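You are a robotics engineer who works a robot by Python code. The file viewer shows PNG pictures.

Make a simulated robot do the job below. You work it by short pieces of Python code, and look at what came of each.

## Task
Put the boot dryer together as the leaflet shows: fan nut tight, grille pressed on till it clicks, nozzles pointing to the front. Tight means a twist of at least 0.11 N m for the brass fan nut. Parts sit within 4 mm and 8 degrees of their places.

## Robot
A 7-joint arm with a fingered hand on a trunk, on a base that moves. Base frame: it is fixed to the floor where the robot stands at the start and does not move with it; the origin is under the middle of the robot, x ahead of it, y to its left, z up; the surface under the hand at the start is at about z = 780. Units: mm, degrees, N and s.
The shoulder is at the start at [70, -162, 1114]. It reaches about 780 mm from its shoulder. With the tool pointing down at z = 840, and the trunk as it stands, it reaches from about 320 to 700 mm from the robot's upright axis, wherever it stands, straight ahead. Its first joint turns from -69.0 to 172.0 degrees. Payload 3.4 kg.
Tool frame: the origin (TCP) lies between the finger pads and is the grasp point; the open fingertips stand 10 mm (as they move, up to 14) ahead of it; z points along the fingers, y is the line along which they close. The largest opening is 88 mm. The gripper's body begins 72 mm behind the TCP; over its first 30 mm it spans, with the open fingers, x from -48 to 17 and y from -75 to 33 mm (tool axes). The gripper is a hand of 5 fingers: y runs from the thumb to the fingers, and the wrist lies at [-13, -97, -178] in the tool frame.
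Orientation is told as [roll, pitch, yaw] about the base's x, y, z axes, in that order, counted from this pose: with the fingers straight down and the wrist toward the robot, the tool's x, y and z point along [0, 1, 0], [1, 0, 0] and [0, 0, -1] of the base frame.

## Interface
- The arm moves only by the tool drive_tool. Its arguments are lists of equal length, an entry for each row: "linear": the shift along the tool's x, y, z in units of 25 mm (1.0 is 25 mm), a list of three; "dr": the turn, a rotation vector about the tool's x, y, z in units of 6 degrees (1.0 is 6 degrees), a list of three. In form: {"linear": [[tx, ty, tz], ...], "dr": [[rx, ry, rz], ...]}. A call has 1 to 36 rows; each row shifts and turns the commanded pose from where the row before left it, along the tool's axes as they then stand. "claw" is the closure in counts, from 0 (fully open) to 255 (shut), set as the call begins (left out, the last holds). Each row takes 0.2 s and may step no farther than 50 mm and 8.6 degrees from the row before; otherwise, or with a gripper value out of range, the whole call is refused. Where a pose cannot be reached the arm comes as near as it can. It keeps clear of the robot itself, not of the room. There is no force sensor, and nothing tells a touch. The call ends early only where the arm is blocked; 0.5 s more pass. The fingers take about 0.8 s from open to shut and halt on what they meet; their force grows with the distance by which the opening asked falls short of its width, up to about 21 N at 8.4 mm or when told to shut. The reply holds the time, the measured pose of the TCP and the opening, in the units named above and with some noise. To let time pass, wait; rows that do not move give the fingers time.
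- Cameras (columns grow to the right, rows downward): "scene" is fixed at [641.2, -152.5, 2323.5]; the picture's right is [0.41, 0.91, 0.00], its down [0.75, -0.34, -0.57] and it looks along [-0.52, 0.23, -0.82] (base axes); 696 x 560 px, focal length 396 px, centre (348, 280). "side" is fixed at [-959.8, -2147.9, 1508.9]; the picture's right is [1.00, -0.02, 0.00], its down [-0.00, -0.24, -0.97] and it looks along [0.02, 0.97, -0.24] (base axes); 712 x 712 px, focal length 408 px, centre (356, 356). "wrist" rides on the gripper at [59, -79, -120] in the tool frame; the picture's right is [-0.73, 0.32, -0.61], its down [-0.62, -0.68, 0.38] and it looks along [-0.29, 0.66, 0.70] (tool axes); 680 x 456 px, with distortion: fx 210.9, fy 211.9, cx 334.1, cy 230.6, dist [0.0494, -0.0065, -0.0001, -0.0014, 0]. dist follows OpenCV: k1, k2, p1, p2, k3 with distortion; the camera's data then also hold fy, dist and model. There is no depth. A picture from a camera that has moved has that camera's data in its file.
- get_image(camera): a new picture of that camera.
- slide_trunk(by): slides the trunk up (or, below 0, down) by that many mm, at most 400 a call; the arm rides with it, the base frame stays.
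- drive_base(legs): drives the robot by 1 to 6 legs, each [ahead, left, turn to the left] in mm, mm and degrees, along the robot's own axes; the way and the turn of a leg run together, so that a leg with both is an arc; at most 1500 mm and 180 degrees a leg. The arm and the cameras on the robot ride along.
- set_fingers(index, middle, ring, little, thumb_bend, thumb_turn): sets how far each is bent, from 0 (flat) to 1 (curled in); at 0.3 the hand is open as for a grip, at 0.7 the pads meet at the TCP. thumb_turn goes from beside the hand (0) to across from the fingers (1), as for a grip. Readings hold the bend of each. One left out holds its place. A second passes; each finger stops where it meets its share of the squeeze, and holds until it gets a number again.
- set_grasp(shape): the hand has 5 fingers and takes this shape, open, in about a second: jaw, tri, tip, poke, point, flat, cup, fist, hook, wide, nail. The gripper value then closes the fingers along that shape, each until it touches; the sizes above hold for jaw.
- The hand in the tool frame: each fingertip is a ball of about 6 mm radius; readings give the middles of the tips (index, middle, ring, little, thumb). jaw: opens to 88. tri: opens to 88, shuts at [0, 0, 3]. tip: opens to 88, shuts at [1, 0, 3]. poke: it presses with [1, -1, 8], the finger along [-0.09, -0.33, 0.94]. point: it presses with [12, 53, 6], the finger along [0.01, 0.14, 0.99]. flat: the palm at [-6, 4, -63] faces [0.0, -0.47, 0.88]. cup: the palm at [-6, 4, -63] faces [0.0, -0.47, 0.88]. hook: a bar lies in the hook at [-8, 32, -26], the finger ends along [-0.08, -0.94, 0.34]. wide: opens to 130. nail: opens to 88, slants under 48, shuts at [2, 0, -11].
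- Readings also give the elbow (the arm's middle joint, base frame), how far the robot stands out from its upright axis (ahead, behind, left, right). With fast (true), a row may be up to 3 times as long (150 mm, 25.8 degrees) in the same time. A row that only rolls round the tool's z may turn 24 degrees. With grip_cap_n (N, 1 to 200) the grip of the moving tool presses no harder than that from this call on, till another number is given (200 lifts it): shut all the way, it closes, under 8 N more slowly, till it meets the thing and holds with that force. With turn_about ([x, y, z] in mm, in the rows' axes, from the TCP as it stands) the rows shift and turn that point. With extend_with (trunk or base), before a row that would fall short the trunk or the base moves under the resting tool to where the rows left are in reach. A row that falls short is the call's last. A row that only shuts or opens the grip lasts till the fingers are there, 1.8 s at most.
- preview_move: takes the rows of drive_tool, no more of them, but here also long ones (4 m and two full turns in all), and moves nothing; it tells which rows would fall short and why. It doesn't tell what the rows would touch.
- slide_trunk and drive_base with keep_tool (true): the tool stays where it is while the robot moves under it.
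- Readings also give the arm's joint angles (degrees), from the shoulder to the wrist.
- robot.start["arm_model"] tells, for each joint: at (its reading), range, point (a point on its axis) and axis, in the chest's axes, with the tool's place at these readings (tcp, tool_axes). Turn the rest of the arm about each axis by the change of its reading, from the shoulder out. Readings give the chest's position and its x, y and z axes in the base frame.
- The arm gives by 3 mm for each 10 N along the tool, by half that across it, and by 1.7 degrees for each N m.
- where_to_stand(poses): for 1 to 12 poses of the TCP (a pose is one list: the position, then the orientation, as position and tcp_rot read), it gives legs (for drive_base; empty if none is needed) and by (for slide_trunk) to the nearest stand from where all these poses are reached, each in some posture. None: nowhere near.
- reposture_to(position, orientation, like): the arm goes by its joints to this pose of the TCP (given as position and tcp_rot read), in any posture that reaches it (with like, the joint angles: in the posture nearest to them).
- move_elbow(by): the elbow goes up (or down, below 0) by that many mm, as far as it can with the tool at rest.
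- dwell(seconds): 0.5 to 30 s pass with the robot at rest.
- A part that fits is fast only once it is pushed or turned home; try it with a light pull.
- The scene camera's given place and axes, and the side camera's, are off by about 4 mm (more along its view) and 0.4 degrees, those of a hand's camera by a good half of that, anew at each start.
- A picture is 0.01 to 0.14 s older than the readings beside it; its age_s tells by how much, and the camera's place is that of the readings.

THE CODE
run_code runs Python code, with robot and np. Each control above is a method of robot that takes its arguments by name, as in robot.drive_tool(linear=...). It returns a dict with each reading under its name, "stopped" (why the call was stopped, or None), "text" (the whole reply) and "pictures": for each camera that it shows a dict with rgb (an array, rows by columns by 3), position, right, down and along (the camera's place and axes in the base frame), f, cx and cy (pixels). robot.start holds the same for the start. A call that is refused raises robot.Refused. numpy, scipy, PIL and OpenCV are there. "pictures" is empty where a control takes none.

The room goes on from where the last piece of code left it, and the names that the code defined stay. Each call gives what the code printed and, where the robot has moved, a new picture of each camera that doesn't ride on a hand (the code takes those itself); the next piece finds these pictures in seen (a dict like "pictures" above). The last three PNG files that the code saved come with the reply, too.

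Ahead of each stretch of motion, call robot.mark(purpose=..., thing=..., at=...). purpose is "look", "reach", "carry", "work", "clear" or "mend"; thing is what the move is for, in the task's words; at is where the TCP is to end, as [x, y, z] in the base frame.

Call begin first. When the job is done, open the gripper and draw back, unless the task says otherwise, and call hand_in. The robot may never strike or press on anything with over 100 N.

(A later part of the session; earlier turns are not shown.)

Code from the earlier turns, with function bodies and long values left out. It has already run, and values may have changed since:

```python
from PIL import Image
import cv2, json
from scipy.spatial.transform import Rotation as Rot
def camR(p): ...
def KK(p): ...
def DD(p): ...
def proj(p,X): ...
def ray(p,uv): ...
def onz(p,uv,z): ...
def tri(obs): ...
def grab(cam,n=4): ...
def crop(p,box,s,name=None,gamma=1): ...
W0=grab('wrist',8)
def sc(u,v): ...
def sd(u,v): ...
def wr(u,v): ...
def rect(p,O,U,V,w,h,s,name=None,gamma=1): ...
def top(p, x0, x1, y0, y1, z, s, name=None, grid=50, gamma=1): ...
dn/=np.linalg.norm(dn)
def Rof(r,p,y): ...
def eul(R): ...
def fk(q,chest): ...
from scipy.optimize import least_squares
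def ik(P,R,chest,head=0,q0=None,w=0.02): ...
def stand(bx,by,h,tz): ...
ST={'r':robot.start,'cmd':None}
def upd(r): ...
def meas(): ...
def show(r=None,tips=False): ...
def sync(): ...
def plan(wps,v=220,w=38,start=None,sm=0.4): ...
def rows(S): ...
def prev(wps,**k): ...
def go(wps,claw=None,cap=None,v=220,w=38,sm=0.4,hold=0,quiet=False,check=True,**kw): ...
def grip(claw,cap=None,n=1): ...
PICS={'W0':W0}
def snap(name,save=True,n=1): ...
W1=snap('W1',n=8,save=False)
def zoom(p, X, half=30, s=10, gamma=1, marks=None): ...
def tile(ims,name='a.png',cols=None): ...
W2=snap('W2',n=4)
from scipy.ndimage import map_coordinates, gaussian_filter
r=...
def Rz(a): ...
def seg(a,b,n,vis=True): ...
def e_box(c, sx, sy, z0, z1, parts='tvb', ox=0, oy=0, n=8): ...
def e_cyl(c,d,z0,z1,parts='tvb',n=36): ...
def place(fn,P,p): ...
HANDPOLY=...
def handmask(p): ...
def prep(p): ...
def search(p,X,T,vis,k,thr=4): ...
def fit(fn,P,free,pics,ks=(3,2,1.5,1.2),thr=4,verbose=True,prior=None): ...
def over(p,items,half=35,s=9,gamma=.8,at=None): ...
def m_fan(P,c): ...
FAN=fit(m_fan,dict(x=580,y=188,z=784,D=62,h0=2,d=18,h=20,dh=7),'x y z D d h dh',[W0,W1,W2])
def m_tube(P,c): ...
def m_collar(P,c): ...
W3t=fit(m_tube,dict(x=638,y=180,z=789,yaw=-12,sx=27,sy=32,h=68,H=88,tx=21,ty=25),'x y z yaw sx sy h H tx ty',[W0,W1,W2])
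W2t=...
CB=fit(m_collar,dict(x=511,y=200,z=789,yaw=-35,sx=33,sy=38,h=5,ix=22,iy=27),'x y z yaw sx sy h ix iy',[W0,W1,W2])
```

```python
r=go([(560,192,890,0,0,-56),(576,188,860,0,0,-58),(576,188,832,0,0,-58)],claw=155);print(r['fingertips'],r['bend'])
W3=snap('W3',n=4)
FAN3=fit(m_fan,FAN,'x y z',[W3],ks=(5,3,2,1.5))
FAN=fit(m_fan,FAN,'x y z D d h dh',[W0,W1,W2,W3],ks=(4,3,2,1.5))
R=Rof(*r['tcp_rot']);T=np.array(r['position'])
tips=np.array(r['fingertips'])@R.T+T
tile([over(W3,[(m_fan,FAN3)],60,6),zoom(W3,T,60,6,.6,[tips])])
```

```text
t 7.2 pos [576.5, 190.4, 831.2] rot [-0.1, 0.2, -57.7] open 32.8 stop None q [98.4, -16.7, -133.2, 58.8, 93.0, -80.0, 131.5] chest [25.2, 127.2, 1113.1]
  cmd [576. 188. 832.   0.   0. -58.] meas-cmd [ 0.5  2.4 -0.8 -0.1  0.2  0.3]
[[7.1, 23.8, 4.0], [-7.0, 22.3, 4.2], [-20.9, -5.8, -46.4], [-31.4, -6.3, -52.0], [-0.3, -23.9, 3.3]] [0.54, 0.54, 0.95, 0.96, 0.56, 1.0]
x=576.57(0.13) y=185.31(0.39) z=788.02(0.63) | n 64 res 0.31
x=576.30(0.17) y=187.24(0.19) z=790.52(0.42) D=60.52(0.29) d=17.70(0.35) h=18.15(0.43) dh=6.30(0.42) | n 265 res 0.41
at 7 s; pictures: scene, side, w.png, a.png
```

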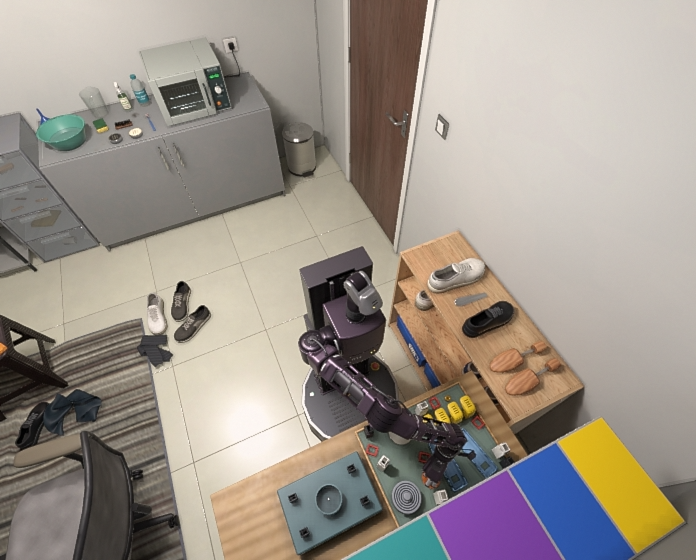

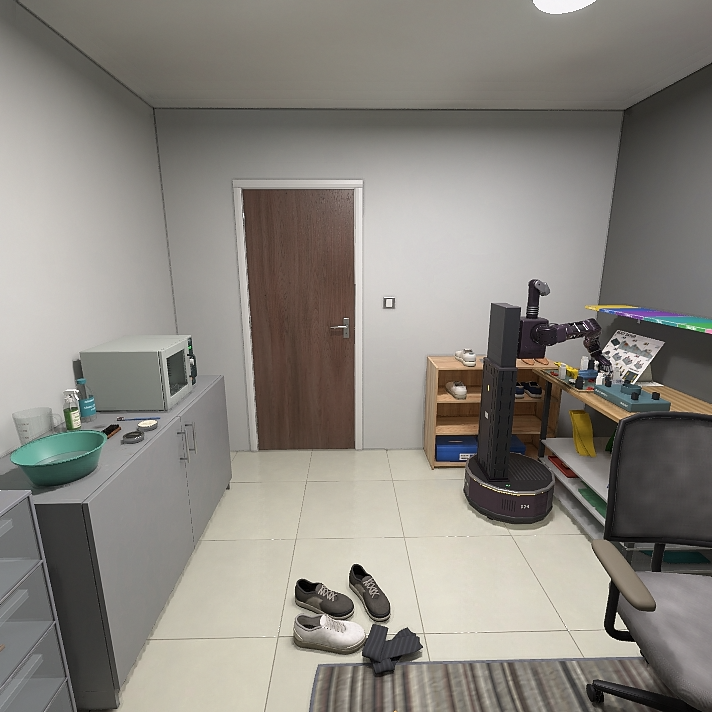

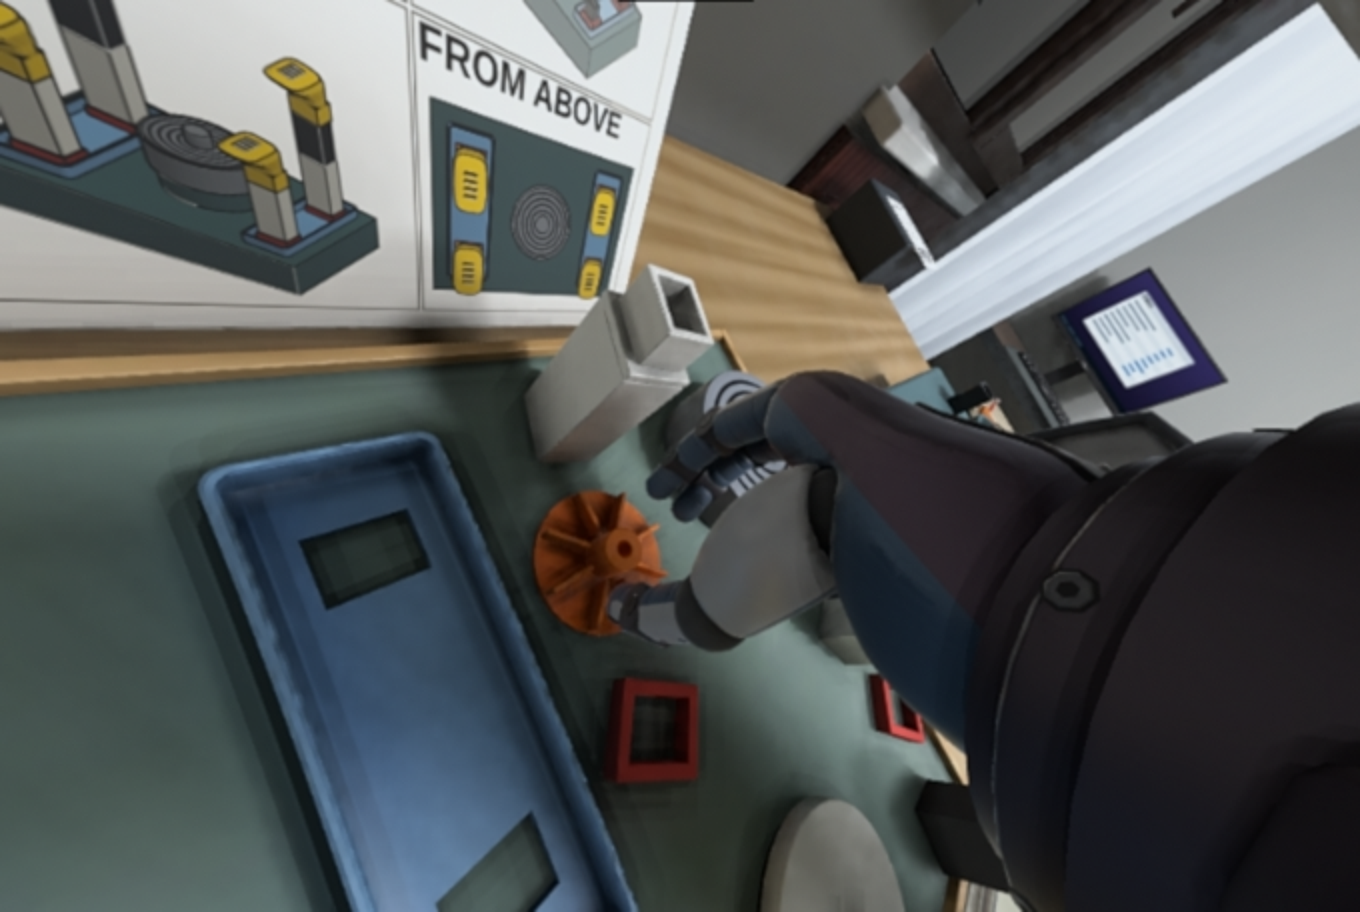

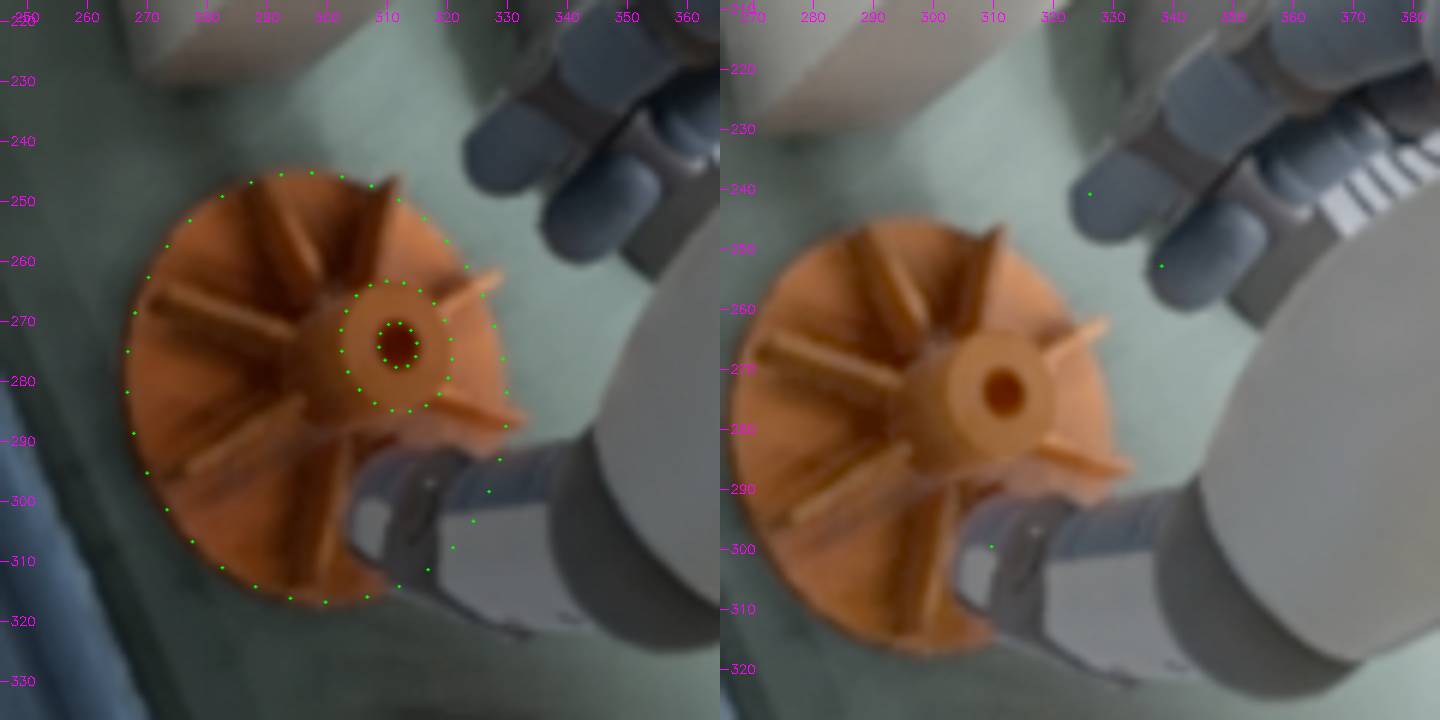

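```python
_R=Rof(*W0['r']['tcp_rot']);HR=(camR(W0)@_R).T;u_,_,v_=np.linalg.svd(HR);HR=u_@v_   # camera axes (columns) in the tool frame
HT=np.array([58.8,-79.5,-120.0])
def rv(w): return cv2.Rodrigues(np.radians(np.array(w,float)))[0]
def nominal(p):
    if 'raw' not in p: p['raw']={k:np.array(p[k]) for k in('position','right','down','along')}
    Rc=camR(p['raw']).T;R1=Rot.from_matrix(Rc@HR.T);t1=p['raw']['position']-R1.as_matrix()@HT
    R2=Rot.from_matrix(Rof(*p['r']['tcp_rot']));t2=np.array(p['r']['position'])
    p['tool1']=np.r_[t1,eul(R1.as_matrix())]
    p['Rn']=Rot.concatenate([R1,R2]).mean().as_matrix();p['tn']=(t1+t2)/2
def campose(p,c):
    Rt=p['Rn']@rv(c[3:]);tt=p['tn']+p['Rn']@c[:3]
    Rc=Rt@HR;return dict(position=tt+Rt@HT,right=Rc[:,0],down=Rc[:,1],along=Rc[:,2])
HE=np.zeros(6)
def setc(p,c=None):
    if 'Rn' not in p: nominal(p)
    p['c']=np.array(HE if c is None else c,float);p.update(campose(p,p['c']))
def toolpose(p):
    # best estimate of the real tool pose at this picture
    Rt=p['Rn']@rv(p['c'][3:])@rv(HE[3:]).T;tt=p['tn']+p['Rn']@p['c'][:3]-Rt@HE[:3]
    return tt,Rt
for k,p in PICS.items(): setc(p);print(k,p['tool1'],p['r']['position'],p['r']['tcp_rot'],p.get('cmd'))
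CH=dict(red=[1,-1,0],blue=[-1,0,1],orange=[1,-.5,-.5],yellow=[.5,.5,-1],lum=[.5,.5,.5])
def search(p,X,T,vis,k,thr=4,ch=None):
    prep(p);u=proj(p,X);t=proj(p,X+T*.2)-u;t/=np.maximum(np.linalg.norm(t,axis=1),1e-9)[:,None];nn=np.c_[-t[:,1],t[:,0]]
    H,W=p['m'].shape;ok=vis&(u[:,0]>3)&(u[:,0]<W-4)&(u[:,1]>3)&(u[:,1]<H-4)
    ui=np.clip(u.round().astype(int),0,[W-1,H-1]);ok&=p['m'][ui[:,1],ui[:,0]]==0
    s=np.arange(-k-.75,k+.76,.25);pr=0
    for d in(-.7,0,.7):
        q=u[:,None]+nn[:,None]*s[None,:,None]+t[:,None]*d
        pr=pr+np.stack([map_coordinates(g,[q[...,1],q[...,0]],order=1,mode='nearest') for g in p['g']],-1)/3
    if ch: pr=(pr@np.array(CH[ch],float))[...,None]
    G=np.linalg.norm(pr[:,4:]-pr[:,:-4],axis=-1);s=s[2:-2]
    pk=np.zeros_like(G,bool);pk[:,1:-1]=(G[:,1:-1]>=G[:,:-2])&(G[:,1:-1]>=G[:,2:])
    sc_=np.where(pk,np.sqrt(G)*np.exp(-.5*(s/(k*.9))**2),0);j=sc_.argmax(1);i=np.arange(len(j))
    ok&=(sc_[i,j]>0)&(G[i,j]>thr)
    wgt=np.maximum(G-.7*G[i,j][:,None],0)*(abs(s[None]-s[j][:,None])<=1.01)
    off=(wgt*s).sum(1)/np.maximum(wgt.sum(1),1e-9)
    return u+nn*off[:,None],nn,ok,np.minimum(G[i,j]/15,1)
G={};OB={};PRI={};PTS={}
def addob(name,fn,pics,ch=None,**P):
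    # strings are shared parameters, numbers become the object's own; a tuple (v,) is fixed
    m={}
    for k,v in P.items():
        if isinstance(v,str): m[k]=v
        elif isinstance(v,tuple): m[k]=float(v[0])
        else: G[name+'.'+k]=float(v);m[k]=name+'.'+k
    OB[name]=dict(fn=fn,m=m,pics=list(pics),ch=ch)
def val(name,g=None):
    g=G if g is None else g
    return {k:(g[v] if isinstance(v,str) else v) for k,v in OB[name]['m'].items()}
def item(name): return (OB[name]['fn'],val(name))
SIG=np.array([.5,.5,.5,.07,.07,.07])
def ba(obs=None,pics=None,free=None,cams=True,he=False,ks=(2,1.5,1.2),verbose=True,sig=.7,pts=True):
    global HE
    obs=list(OB) if obs is None else obs
    blocks=[(o,k) for o in obs for k in OB[o]['pics'] if pics is None or k in pics]
    pk=sorted({k for o,k in blocks}) if cams else []
    gp=sorted({v for o in obs for v in OB[o]['m'].values() if isinstance(v,str)})
    if free is not None: gp=[g for g in gp if (free(g) if callable(free) else g in free)]
    ix={g:i for i,g in enumerate(gp)};n=len(gp);ci={k:n+6*i for i,k in enumerate(pk)};n+=6*len(pk);hi=n;n+=6
    g0=dict(G)
    for k_ in ks:
        C={b:search(PICS[b[1]],*place(OB[b[0]]['fn'],val(b[0]),PICS[b[1]]),k_,4,OB[b[0]]['ch']) for b in blocks}
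        for it in range(3):
            A=np.zeros((n,n));bb=np.zeros(n);st={}
            for b in blocks:
                o,k=b;p=PICS[k];q,nn,ok,w=C[b]
                if ok.sum()<4: continue
                fn=OB[o]['fn'];P=val(o);X=place(fn,P,p)[0][ok];q=q[ok];nn=nn[ok];w=w[ok]
                f=lambda p_,X_:((proj(p_,X_)-q)*nn).sum(1)
                r=f(p,X);J=[];I=[]
                for g in {v for v in OB[o]['m'].values() if isinstance(v,str) and v in ix}:
                    Q={kk:(P[kk]+.02 if vv==g else P[kk]) for kk,vv in OB[o]['m'].items()}
                    J.append((f(p,place(fn,Q,p)[0][ok])-r)/.02);I.append(ix[g])
                if k in ci:
                    for j in range(6):
                        c=p['c'].copy();c[j]+=.005;J.append((f({**p,**campose(p,c)},X)-r)/.005);I.append(ci[k]+j)
                st[b]=r
                if not J: continue
                J=np.array(J).T;W=w/(1+(r/.45)**2)/sig**2
                A[np.ix_(I,I)]+=J.T@(J*W[:,None]);bb[I]-=J.T@(W*r)
            for g,i in ix.items():
                m,s=PRI.get(g,(g0[g],6.));A[i,i]+=1/s**2;bb[i]-=(G[g]-m)/s**2
            for k in pk:
                for j in range(6):
                    i=ci[k]+j;h=hi+j;w=1/(SIG[j]*PICS[k].get('loose',1))**2;d=PICS[k]['c'][j]-HE[j]
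                    A[i,i]+=w;bb[i]-=w*d
                    if he: A[h,h]+=w;A[i,h]-=w;A[h,i]-=w;bb[h]+=w*d
            for j in range(6):
                w=1/(2.5 if j<3 else .35)**2;A[hi+j,hi+j]+=w
                if he: bb[hi+j]-=w*HE[j]
            if he and pts:
                for k,i,uv in TIPS:
                    p=PICS[k];X=np.array(p['r']['fingertips'][i]);e={**p,'Rn':np.eye(3),'tn':np.zeros(3)}
                    f=lambda h:proj({**p,**campose(e,h)},X)-uv
                    r=f(HE);J=np.array([(f(HE+.005*np.eye(6)[j])-r)/.005 for j in range(6)]).T/1.5
                    A[hi:,hi:]+=J.T@J;bb[hi:]-=J.T@r/1.5
            Cv=np.linalg.inv(A);d=Cv@bb
            for g,i in ix.items(): G[g]+=d[i]
            for k in pk: setc(PICS[k],PICS[k]['c']+d[ci[k]:ci[k]+6])
            if he: HE=HE+d[hi:]
    sd_=np.sqrt(np.diag(Cv))
    if verbose:
        print(' '.join('%s=%.2f(%.2f)'%(g,G[g],sd_[i]) for g,i in ix.items()))
        if he: print('HE',HE,sd_[hi:])
        for k in pk[-8:]: print(k,'c-HE',PICS[k]['c']-HE,'sd',sd_[ci[k]:ci[k]+3])
        print('res',' '.join('%s/%s:%d:%.2f'%(o,k,len(r),1.48*np.median(abs(r))) for (o,k),r in list(st.items())[-60:]))
TIPS=[]
def m_collar(P,c): return e_box(c,P['sx'],P['sy'],0,P['h'],'Tb')+e_box(c,P['ix'],P['iy'],0,P['h'],'FB',n=5)
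def m_tray(P,c):
    o=[]
    for s in(-1,1): o+=e_box(c,P['ix'],P['iy'],0,P['t'],'FB',ox=s*P['pitch']/2,n=6)
    return o
def m_fand(P,c): return e_cyl(c,P['D'],0,P['h0'],'Tb')
def m_filt(P,c): return e_cyl(c,P['D'],0,P['h'],'Tb')+e_cyl(c,P['d'],P['h'],P['H'],'Tb',14)
G.update(zm=787,**{'c.sx':32,'c.sy':38,'c.h':6,'c.ix':21.5,'c.iy':27.5,'t.ix':22,'t.iy':28,'t.pitch':108})
CD=dict(sx='c.sx',sy='c.sy',h='c.h',ix='c.ix',iy='c.iy');TD=dict(ix='t.ix',iy='t.iy',pitch='t.pitch',t=(2,))
addob('cB',m_collar,['W0','W1','W2','W3'],'red',x=512,y=199.4,z='zm',yaw=-37,**CD)
addob('cA',m_collar,['W0','W1'],'red',x=413,y=38,z='zm',yaw=-45,**CD)
addob('cC',m_collar,['W1'],'red',x=358,y=340,z='zm',yaw=90,**CD)
addob('cD',m_collar,['W0','W1'],'red',x=490,y=445,z='zm',yaw=100,**CD)
addob('t1',m_tray,['W0','W1','W2','W3'],'blue',x=563,y=264,z='zm',yaw=0,**TD)
addob('t2',m_tray,['W0','W1','W2'],'blue',x=572,y=373,z='zm',yaw=12,**TD)
addob('fan',m_fan,['W0','W1','W2','W3'],None,x=576.5,y=187.5,z='zm',D=61,h0=(2.5,),d=18,h=20,dh=6.5)
addob('filt',m_filt,['W0','W1'],None,x=400,y=162.5,z='zm',D=88,h=6,d=14,H=19)
def full(k,names,name='a.png',s=2,box=(0,0,680,456),gamma=.8):
    p=PICS[k];im=np.array(crop(p,box,s,gamma=gamma))
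    for o in names:
        X,T,v=place(*(item(o) if isinstance(o,str) else o),p)
        for a in (proj(p,X[v])-box[:2]+.5)*s:
            if abs(a).max()<5000: cv2.circle(im,(int(a[0]*16),int(a[1]*16)),16,(0,255,0),-1,cv2.LINE_AA,4)
    if name: Image.fromarray(im).save(name)
    return im
full('W1',OB,'a.png',4,(10,140,350,420));full('W0',OB,'b.png',4,(0,80,340,360));
```

```text
W0 [ 406.39   94.63 1052.      0.1    -0.     -0.2 ] [406.6, 94.6, 1052.1] [0.1, 0.0, -0.2] None
W1 [ 430.31  222.81 1052.73   -0.02   -0.08   -0.25] [430.8, 221.3, 1051.9] [0.1, 0.1, -0.2] [ 430.8  221.3 1051.9    0.1    0.1   -0.2]
W2 [523.6  200.1  916.67   0.05  -0.02 -15.02] [525.9, 200.4, 915.7] [0.1, 0.0, -15.0] [525. 200. 915.   0.   0. -15.]
W3 [574.21 188.94 831.9   -0.18   0.13 -57.94] [576.5, 190.4, 831.2] [-0.1, 0.2, -57.7] [576. 188. 832.   0.   0. -58.]
at 7 s; pictures: a.png, b.png
```

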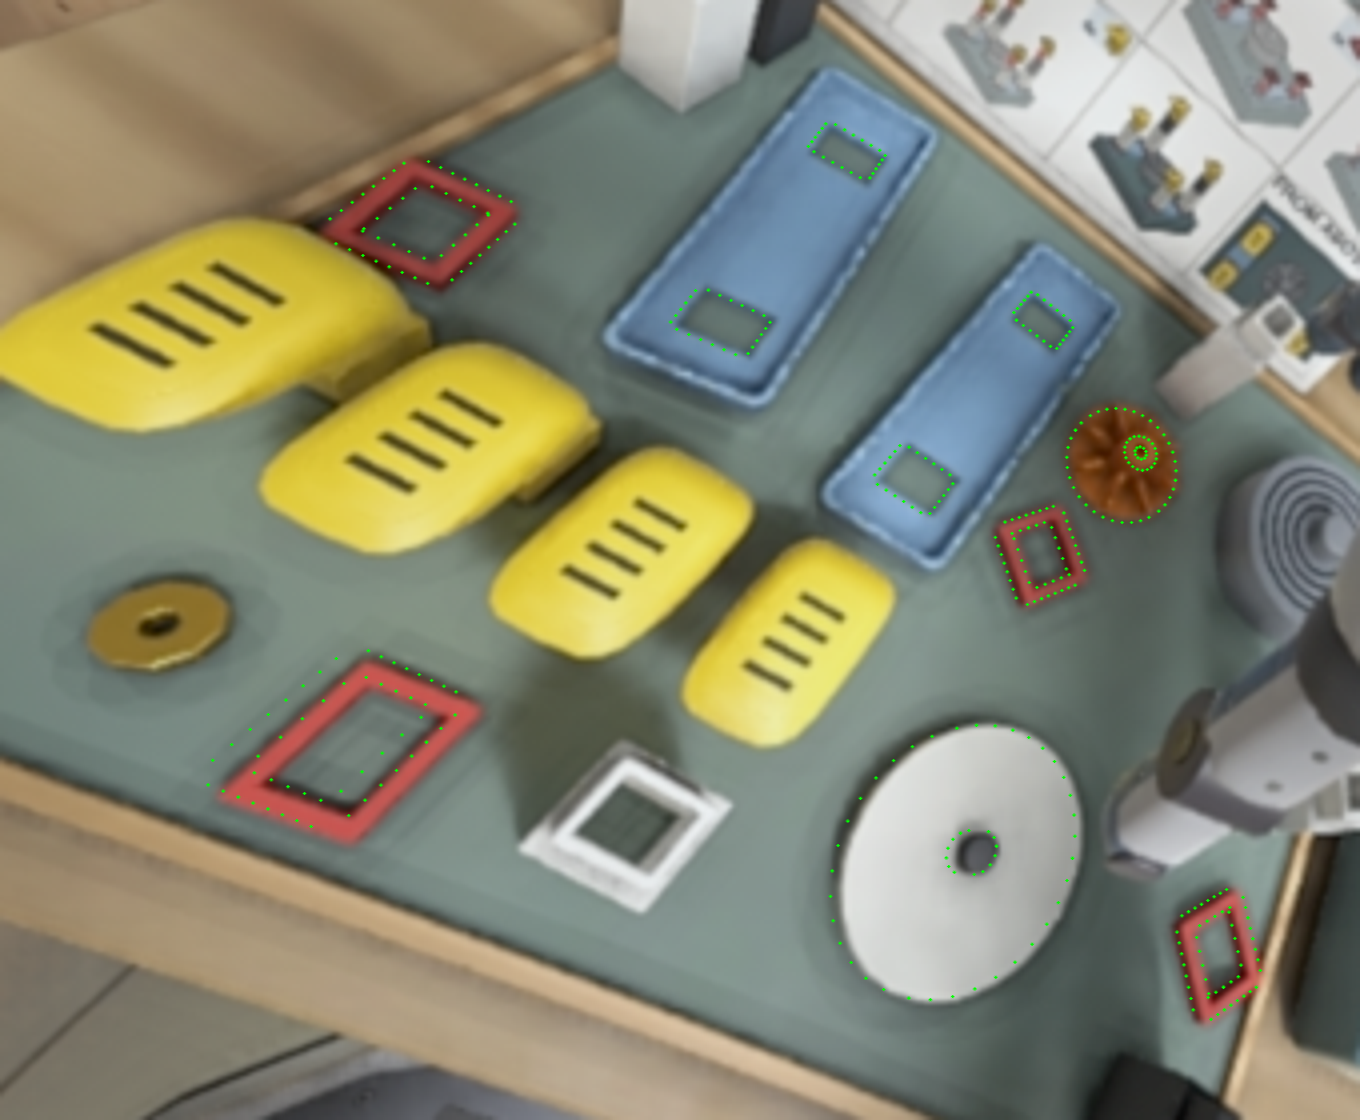

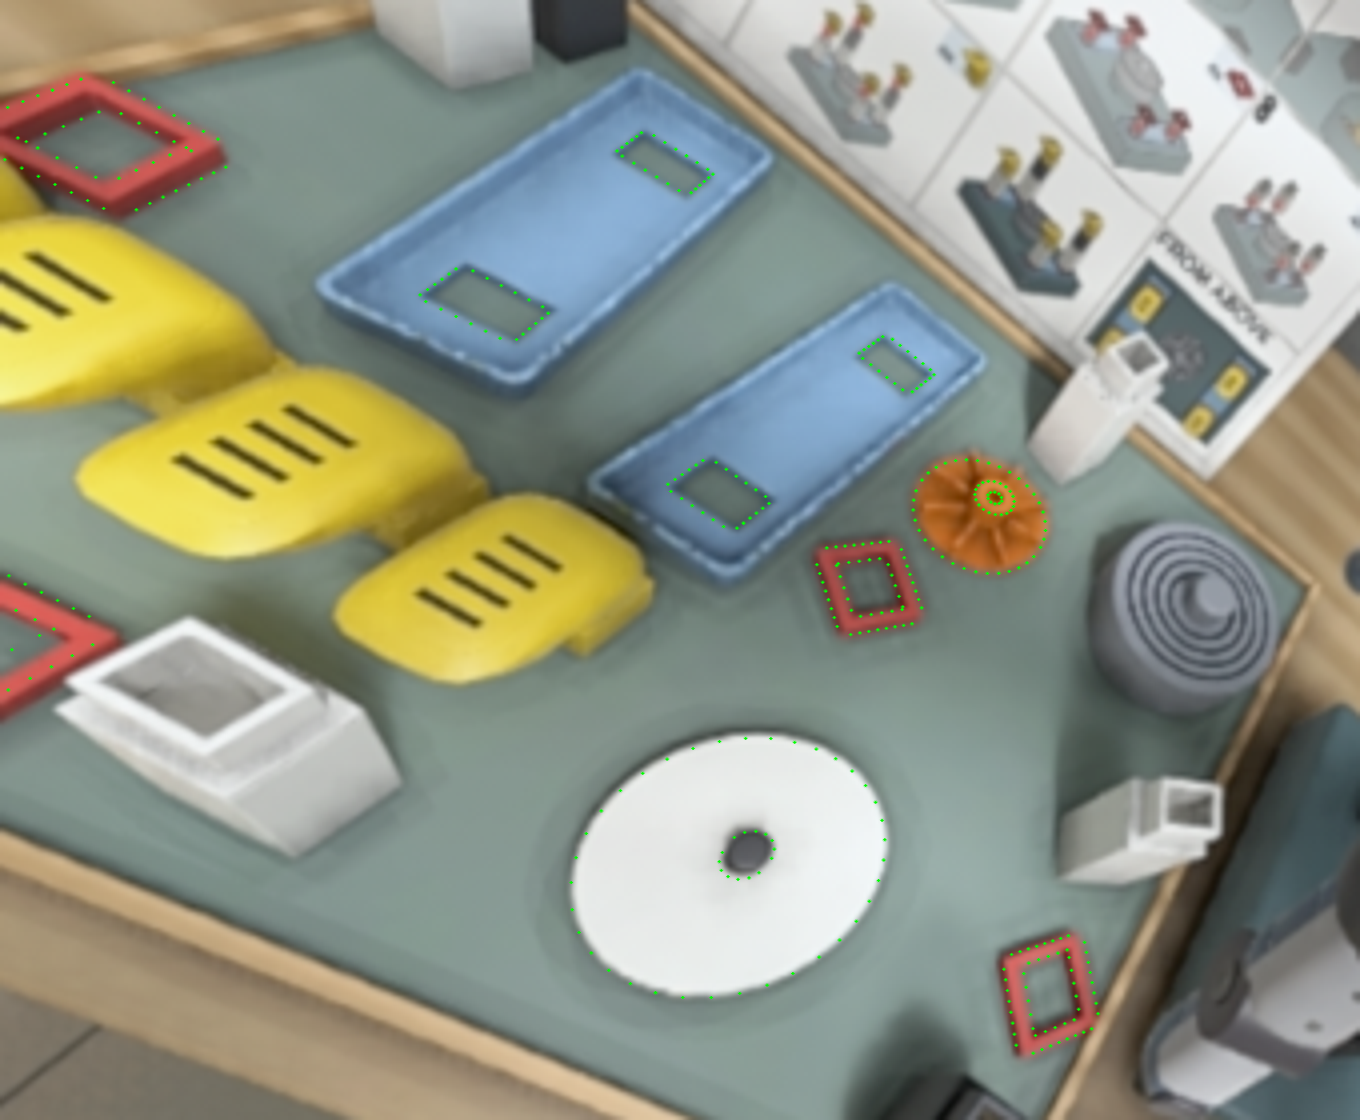

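```python
def cmd_now():
    tips=np.array(ST['r']['fingertips']);key='fingertips at the last pose, as now bent (base frame)'
    R=Rof(*ST['cmd'][3:]);E=[]
    for d in(0,.25,.5,.75):
        sh=R.T@np.array([d,d,d]);f=np.array(robot.preview_move(linear=[(sh/25).tolist()],dr=[[0,0,0]])[key])
        E.append(f-tips@R.T-d)
    return np.array(E)
E=cmd_now();print(E.mean(0),E.mean((0,1)),ST['cmd'])
G['cC.y']=336;G['cC.x']=357
SIG=np.array([.7,.7,.7,.06,.06,.06])
ba(cams=False,ks=(5,3),verbose=False)
ba(he=True,ks=(3,2,1.5,1.2))
```

```text
[[574.99 188.05 832.38]
 [575.24 187.75 832.58]
 [574.67 188.28 831.98]
 [574.84 188.92 832.38]
 [575.04 188.52 832.67]] [574.96 188.3  832.4 ] [576. 188. 832.   0.   0. -58.]
c.h=7.50(0.33) c.ix=21.57(0.23) c.iy=27.01(0.25) c.sx=31.20(0.20) c.sy=37.73(0.23) cA.x=410.94(1.01) cA.y=38.83(1.06) cA.yaw=-43.66(0.93) cB.x=510.40(0.98) cB.y=199.03(0.97) cB.yaw=-36.74(0.51) cC.x=356.29(1.39) cC.y=333.94(1.38) cC.yaw=92.43(0.72) cD.x=487.43(1.64) cD.y=443.59(1.53) cD.yaw=102.19(0.78) fan.D=61.17(0.31) fan.d=17.84(0.26) fan.dh=6.44(0.31) fan.h=18.23(0.28) fan.x=577.42(0.99) fan.y=187.47(0.96) filt.D=86.46(0.52) filt.H=21.06(1.74) filt.d=13.19(0.49) filt.h=12.33(1.30) filt.x=398.90(1.02) filt.y=162.24(1.07) t.ix=21.05(0.17) t.iy=27.31(0.16) t.pitch=103.95(0.44) t1.x=560.63(1.11) t1.y=262.43(1.10) t1.yaw=0.45(0.26) t2.x=569.97(1.41) t2.y=370.56(1.35) t2.yaw=12.01(0.25) zm=788.04(2.46)
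HE [ 0.72 -1.39 -0.18 -0.15 -0.11  0.07] [1.09 1.12 2.31 0.14 0.12 0.23]
W0 c-HE [-0.34 -0.23 -0.18  0.01 -0.    0.01] sd [1.08 1.19 2.38]
W1 c-HE [ 0.05 -0.04  0.65 -0.01 -0.01  0.  ] sd [1.2  1.26 2.37]
W2 c-HE [ 0.24  0.19 -0.12 -0.01  0.01  0.01] sd [1.1  1.08 2.34]
W3 c-HE [ 0.1  -0.02 -0.36 -0.01 -0.   -0.02] sd [1.11 1.11 2.35]
res cB/W0:52:0.13 cB/W1:52:0.38 cB/W2:52:0.29 cB/W3:49:0.42 cA/W0:52:0.26 cA/W1:52:0.25 cC/W1:52:0.09 cD/W0:42:0.39 cD/W1:50:0.34 t1/W0:48:0.20 t1/W1:48:0.21 t1/W2:48:0.17 t1/W3:37:0.35 t2/W0:48:0.16 t2/W1:48:0.24 t2/W2:48:0.20 fan/W0:66:0.21 fan/W1:65:0.23 fan/W2:65:0.29 fan/W3:61:0.46 filt/W0:50:0.16 filt/W1:45:0.15
at 7 s; pictures: scene, side
```

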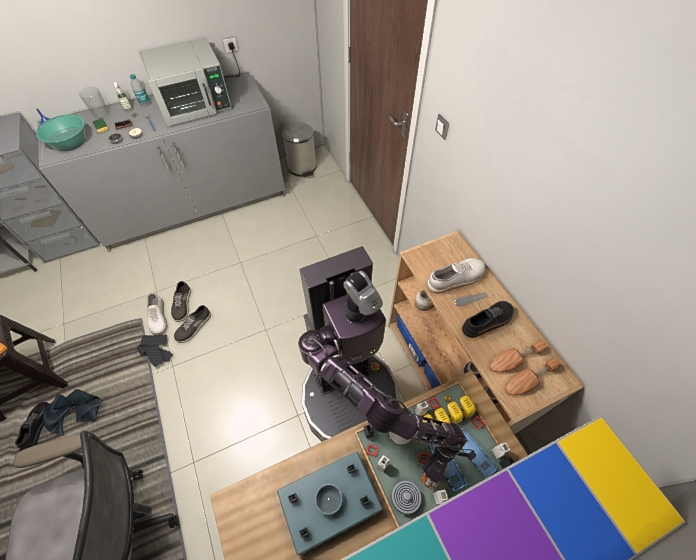

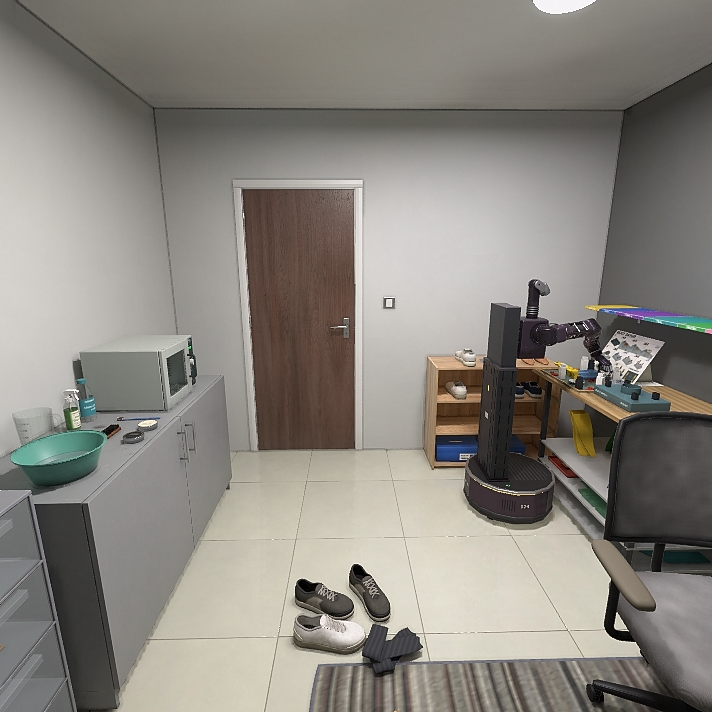

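```python
def tipball(p,i,rad=6):
    t,R=toolpose(p);X=t+R@np.array(p['r']['fingertips'][i]);d=X-p['position'];d/=np.linalg.norm(d)
    a=np.cross(d,[0,0,1]);a/=np.linalg.norm(a);b=np.cross(d,a);th=np.arange(16)*np.pi/8
    return np.vstack([X,X+rad*(np.cos(th)[:,None]*a+np.sin(th)[:,None]*b)])
ims=[]
for p in(W0,W2,W3):
    for ii in((0,1),(4,)):
        B=[tipball(p,i) for i in ii];print([proj(p,b[0]) for b in B])
        ims.append(zoom(p,np.mean([b[0] for b in B],0),22,10,.55,B))
tile([ims[i] for i in(0,2,4,1,3,5)],cols=3)
```

```text
[array([342.47, 221.96]), array([354.15, 231.27])]
[array([298.99, 341.29])]
[array([330.38, 240.85]), array([343.57, 250.36])]
[array([313.47, 302.07])]
[array([330.23, 241.97]), array([341.98, 253.86])]
[array([314.81, 300.17])]
at 7 s; pictures: a.png
```

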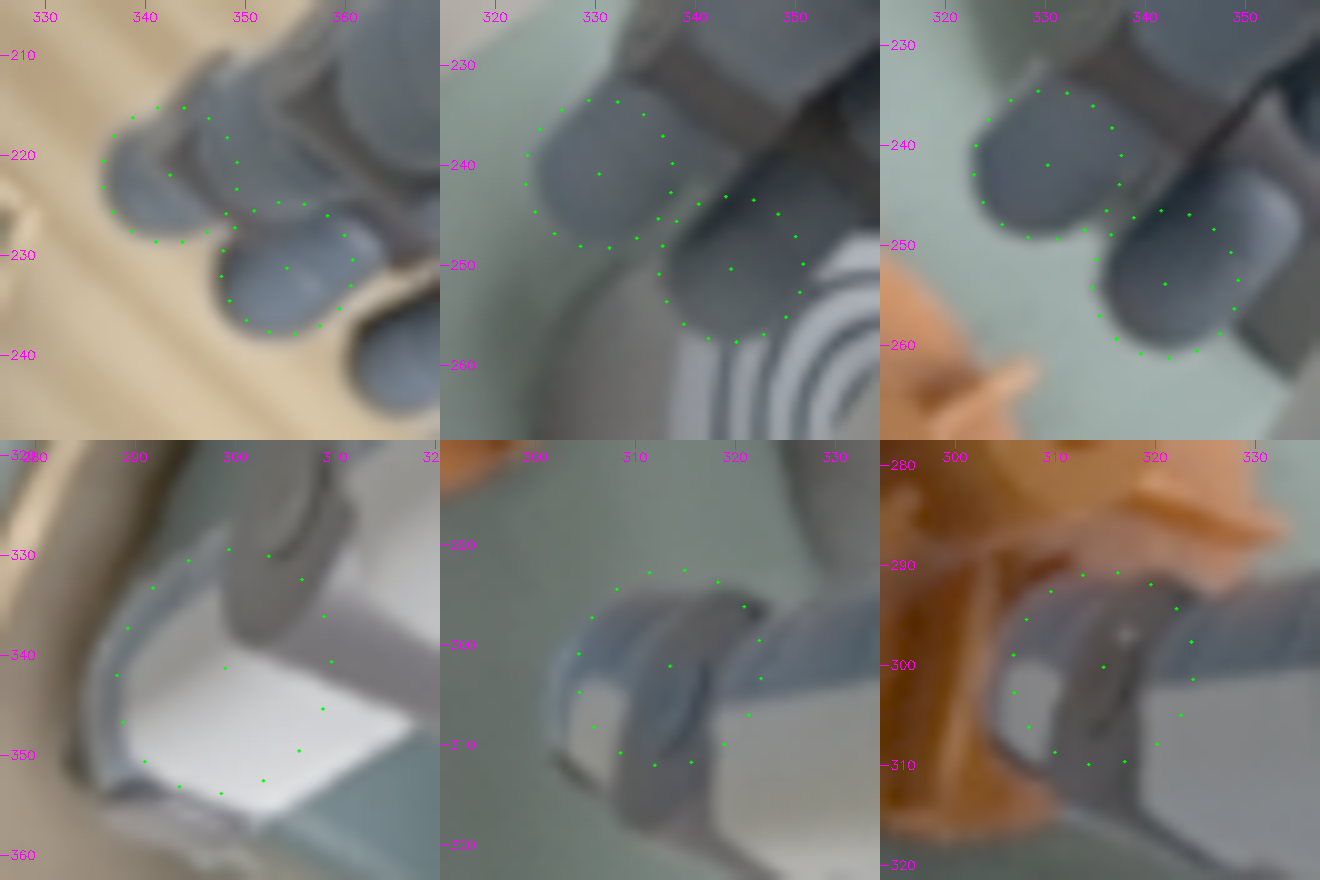

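```python
TIPS=[('W0',0,(342.1,221.8)),('W0',1,(353.5,232.0)),('W2',0,(330.8,241.2)),('W2',1,(343.8,250.8)),('W3',0,(329.7,242.2)),('W3',1,(342.1,253.7))]
ba(he=True,ks=(1.5,1.2))
F=val('fan');c=np.array([F['x'],F['y']])
for p,uv in[(W3,(311.3,246)),(W3,(328.8,262.3)),(W3,(333,286)),(W3,(271,266)),(W3,(320,269.5)),(W3,(293,272)),(W3,(298,262.5)),(W2,(307.5,266)),(W2,(295,239.5)),(W2,(265.5,251.5)),(W2,(268.5,270))]:
    print(uv,[(z,round(float(np.linalg.norm(onz(p,uv,G['zm']+z)[:2]-c)),1),round(float(np.degrees(np.arctan2(*(onz(p,uv,G['zm']+z)[:2]-c)[::-1]))))) for z in(6,8,10,12)])
print(toolpose(W3)[0],eul(toolpose(W3)[1]))
```

```text
c.h=7.53(0.33) c.ix=21.59(0.23) c.iy=27.01(0.25) c.sx=31.20(0.20) c.sy=37.74(0.23) cA.x=410.93(0.89) cA.y=38.89(0.95) cA.yaw=-43.66(0.93) cB.x=510.44(0.73) cB.y=199.14(0.81) cB.yaw=-36.75(0.50) cC.x=356.28(1.16) cC.y=334.10(1.18) cC.yaw=92.43(0.72) cD.x=487.46(1.42) cD.y=443.76(1.36) cD.yaw=102.20(0.78) fan.D=61.20(0.30) fan.d=17.85(0.26) fan.dh=6.45(0.31) fan.h=18.25(0.28) fan.x=577.48(0.73) fan.y=187.55(0.83) filt.D=86.49(0.52) filt.H=21.03(1.74) filt.d=13.20(0.49) filt.h=12.32(1.30) filt.x=398.90(0.83) filt.y=162.34(0.89) t.ix=21.05(0.17) t.iy=27.32(0.16) t.pitch=104.00(0.42) t1.x=560.70(0.85) t1.y=262.55(0.93) t1.yaw=0.45(0.25) t2.x=570.05(1.17) t2.y=370.72(1.18) t2.yaw=12.00(0.25) zm=788.23(1.16)
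HE [ 0.85 -1.44 -0.49 -0.16 -0.11  0.07] [0.66 0.97 1.15 0.13 0.11 0.22]
W0 c-HE [-0.36 -0.25 -0.19  0.01 -0.    0.01] sd [0.8  1.07 1.3 ]
W1 c-HE [ 0.07 -0.05  0.64 -0.01 -0.    0.  ] sd [0.89 1.11 1.33]
W2 c-HE [ 0.24  0.2  -0.1  -0.01  0.01  0.01] sd [0.79 0.93 1.21]
W3 c-HE [ 0.09 -0.06 -0.34 -0.01 -0.   -0.02] sd [0.75 1.02 1.21]
res cB/W0:52:0.13 cB/W1:52:0.38 cB/W2:52:0.29 cB/W3:50:0.41 cA/W0:52:0.26 cA/W1:52:0.25 cC/W1:52:0.09 cD/W0:42:0.39 cD/W1:50:0.34 t1/W0:48:0.20 t1/W1:48:0.21 t1/W2:48:0.17 t1/W3:37:0.32 t2/W0:48:0.17 t2/W1:48:0.24 t2/W2:48:0.20 fan/W0:66:0.21 fan/W1:65:0.22 fan/W2:65:0.29 fan/W3:61:0.46 filt/W0:50:0.16 filt/W1:45:0.15
(311.3, 246) [(6, 31.6, -43), (8, 30.3, -41), (10, 29.2, -39), (12, 28.0, -37)]
(328.8, 262.3) [(6, 32.5, -87), (8, 30.8, -86), (10, 29.1, -86), (12, 27.4, -86)]
(333, 286) [(6, 31.2, -128), (8, 29.8, -130), (10, 28.3, -131), (12, 26.9, -133)]
(271, 266) [(6, 30.8, 49), (8, 31.4, 50), (10, 32.1, 52), (12, 32.8, 53)]
(320, 269.5) [(6, 19.0, -91), (8, 17.5, -90), (10, 15.9, -90), (12, 14.4, -90)]
(293, 272) [(6, 11.4, 42), (8, 12.2, 46), (10, 13.1, 50), (12, 14.0, 53)]
(298, 262.5) [(6, 14.0, -3), (8, 13.9, 3), (10, 13.9, 8), (12, 14.1, 13)]
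(307.5, 266) [(6, 30.7, -84), (8, 29.6, -86), (10, 28.5, -87), (12, 27.5, -89)]
(295, 239.5) [(6, 33.0, -5), (8, 31.7, -4), (10, 30.4, -3), (12, 29.2, -1)]
(265.5, 251.5) [(6, 29.8, 91), (8, 30.3, 93), (10, 30.9, 94), (12, 31.5, 96)]
(268.5, 270) [(6, 28.4, 138), (8, 29.4, 138), (10, 30.3, 138), (12, 31.3, 138)]
[575.4  189.77 831.89] [ -0.14   0.16 -57.8 ]
at 7 s; pictures: none, as the robot has not moved
```

```python
go([(577.5,187,806.8,0,0,-58)],v=60)
robot.mark(purpose='reach',thing='fan',at=[577.5,187,806.8])
grip(255,cap=10)
W4=snap('W4',n=4);setc(W4)
OB['t1']['pics'].append('W4');OB['cB']['pics'].append('W4')
ba(obs=['t1','cB'],pics=['W4'],free=[])
print(toolpose(W4)[0],eul(toolpose(W4)[1]))
def m_fanh(P,c): return e_cyl(c,P['D'],0,P['h0'],'Tb',60)
Fh=fit(m_fanh,val('fan'),'x y',[W4])
tile([over(W4,[item('fan')],55,8),over(W4,[(m_fan,Fh)],55,8)])
```

```text
t 8.6 pos [577.0, 188.2, 806.9] rot [-0.1, 0.2, -57.7] open 32.8 stop None q [93.7, -15.9, -131.2, 56.6, 87.9, -80.7, 131.8] chest [25.3, 126.8, 1111.7]
  cmd [577.5 187.  806.8   0.    0.  -58. ] meas-cmd [-0.5  1.2  0.1 -0.1  0.2  0.3]
t 10.3 pos [576.8, 188.2, 807.0] rot [-0.1, 0.2, -57.7] open 10.6 stop None q [93.7, -15.9, -131.2, 56.7, 87.9, -80.6, 131.9] chest [25.2, 126.9, 1111.7]
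  cmd [577.5 187.  806.8   0.    0.  -58. ] meas-cmd [-0.7  1.2  0.2 -0.1  0.2  0.3]
  tips [[7.2, 10.5, 3.5], [-8.2, 10.0, 3.3], [-21.7, -6.7, -50.7], [-29.1, -6.1, -55.2], [0.2, -12.3, 2.2]] bend [0.66, 0.67, 0.99, 0.99, 0.64, 1.0]

W4 c-HE [-0.2  -0.04 -0.02  0.   -0.01 -0.03] sd [0.13 0.08 0.22]
res t1/W4:33:0.47 cB/W4:49:0.48
[576.56 187.69 807.85] [ -0.1    0.07 -57.75]
x=576.32(0.35) y=188.21(0.49) | n 39 res 0.72
at 10 s; pictures: scene, side, w.png, a.png
```

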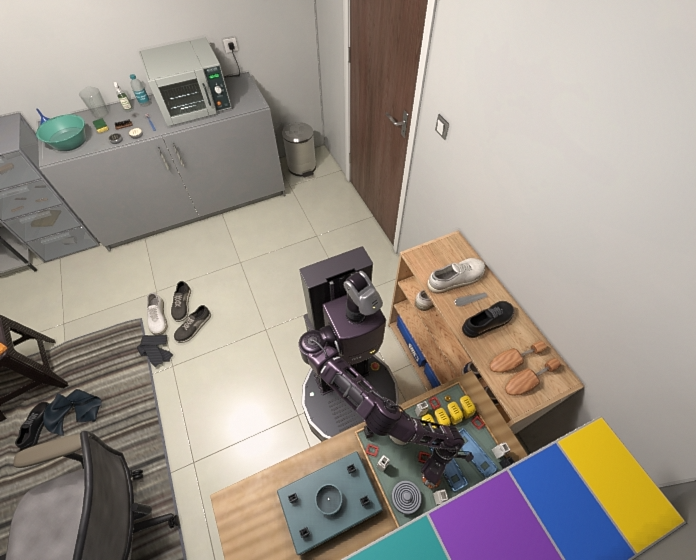

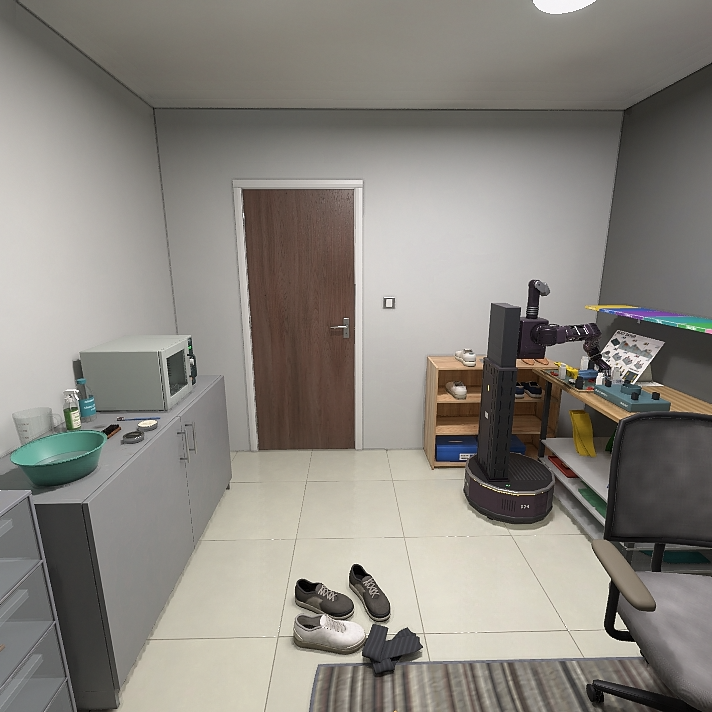

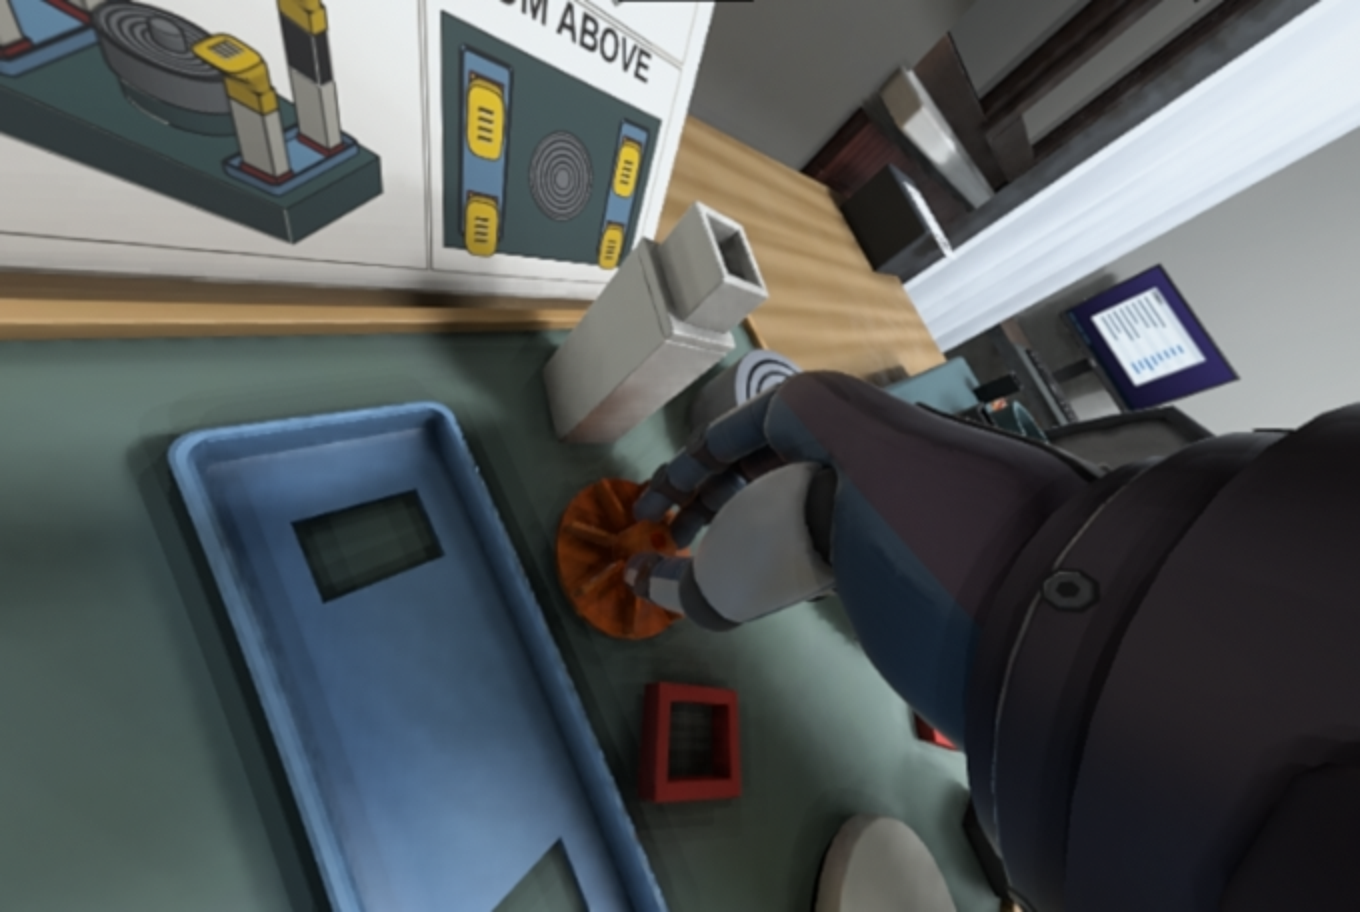

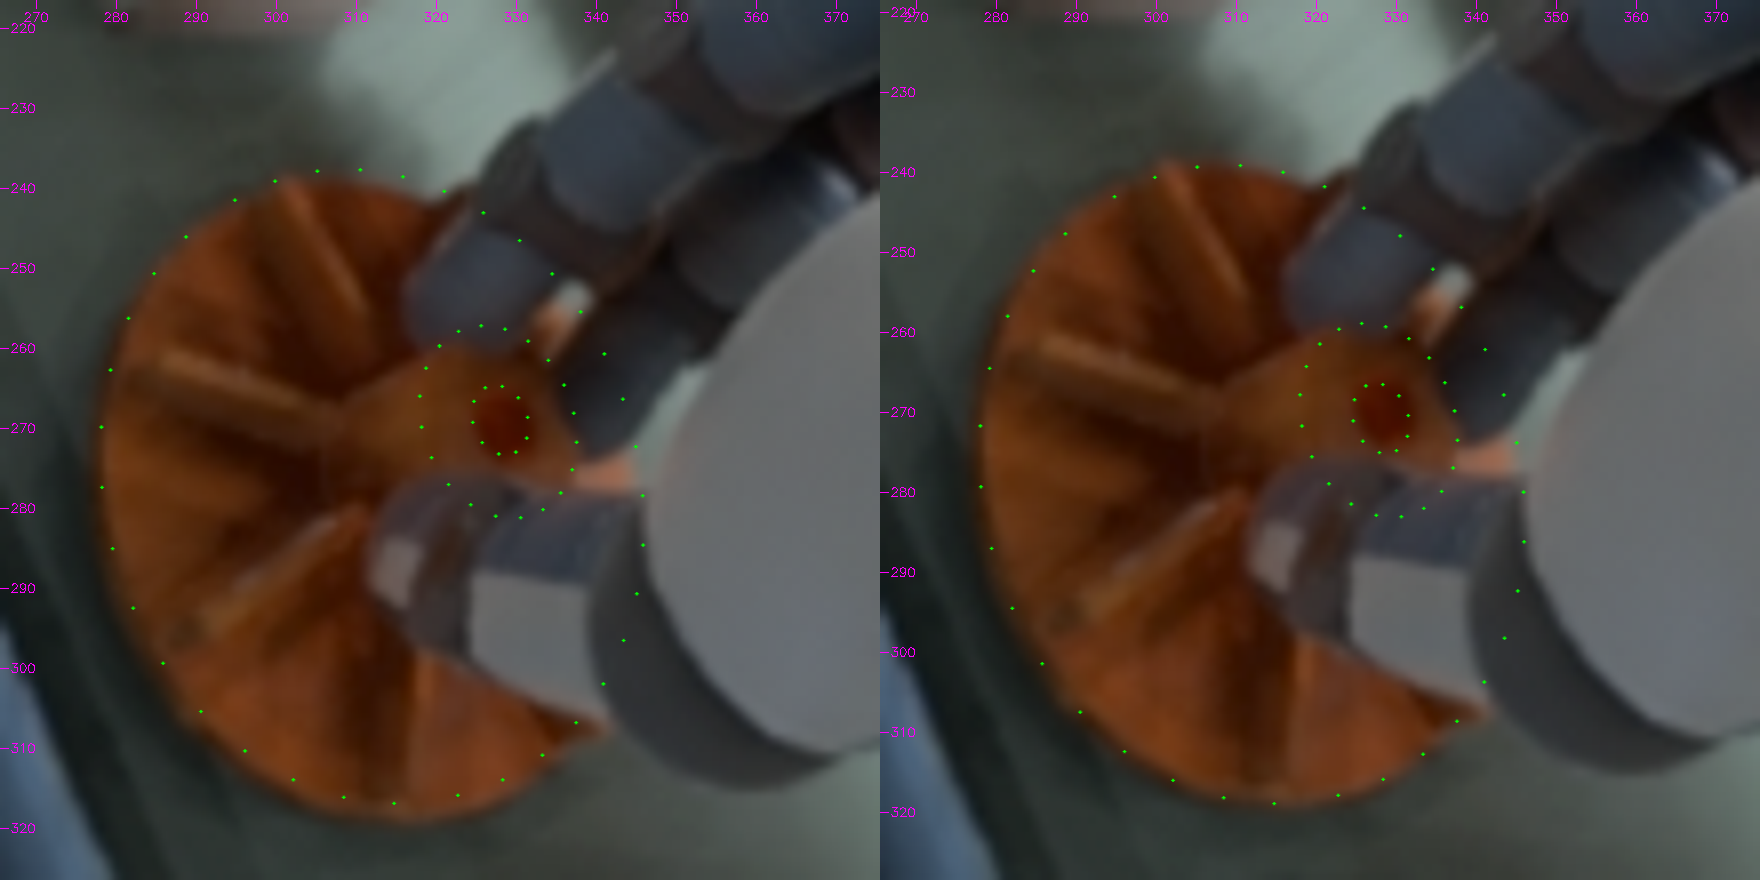

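```python
for n,a,b in[('shaft',(382.7,333.7),(422.7,377.2)),('rear right stub top',(420.2,334.8),(454.3,372.8)),('base rear right',(418.7,324.5),(449.2,357.5)),('rim c',(385.5,334.5),(426.3,378.3))]:
    print(n,tri([(W0,a),(W1,b)]))
print('front right',onz(W0,wr(832,846),832),'front left',onz(W1,wr(700,812),832),onz(W1,wr(668,800),783),'rear left',onz(W0,wr(672,513),832))
for uv in[(388.5,386.3),(395.5,327.5),(457,432.5)]:print(onz(W1,uv,860))
tile([top(W1,380,600,-310,10,z,2.6,gamma=.7) for z in(832,862)]+[top(W0,380,600,-310,10,z,2.6,gamma=.7) for z in(832,862)],cols=2)
```

```text
shaft (array([ 494.91, -163.78,  860.02]), [array([ 0., -0.]), array([-0.,  0.])])
rear right stub top (array([ 547.44, -275.35,  862.71]), [array([ 0.1, -0.1]), array([-0.1,  0.1])])
base rear right (array([ 595.91, -316.98,  827.92]), [array([ 0.4, -0.4]), array([-0.4,  0.4])])
rim c (array([ 493.47, -163.95,  867.65]), [array([ 0.2, -0.2]), array([-0.2,  0.2])])
front right [ 402.1  -313.04  832.  ] front left [396.57 -16.16 832.  ] [399.22 -19.9  783.  ] rear left [591.87 -16.44 832.  ]
[444.62 -69.08 860.  ]
[547.95 -69.07 860.  ]
[ 444.45 -276.41  860.  ]
at 10 s; pictures: a.png
```

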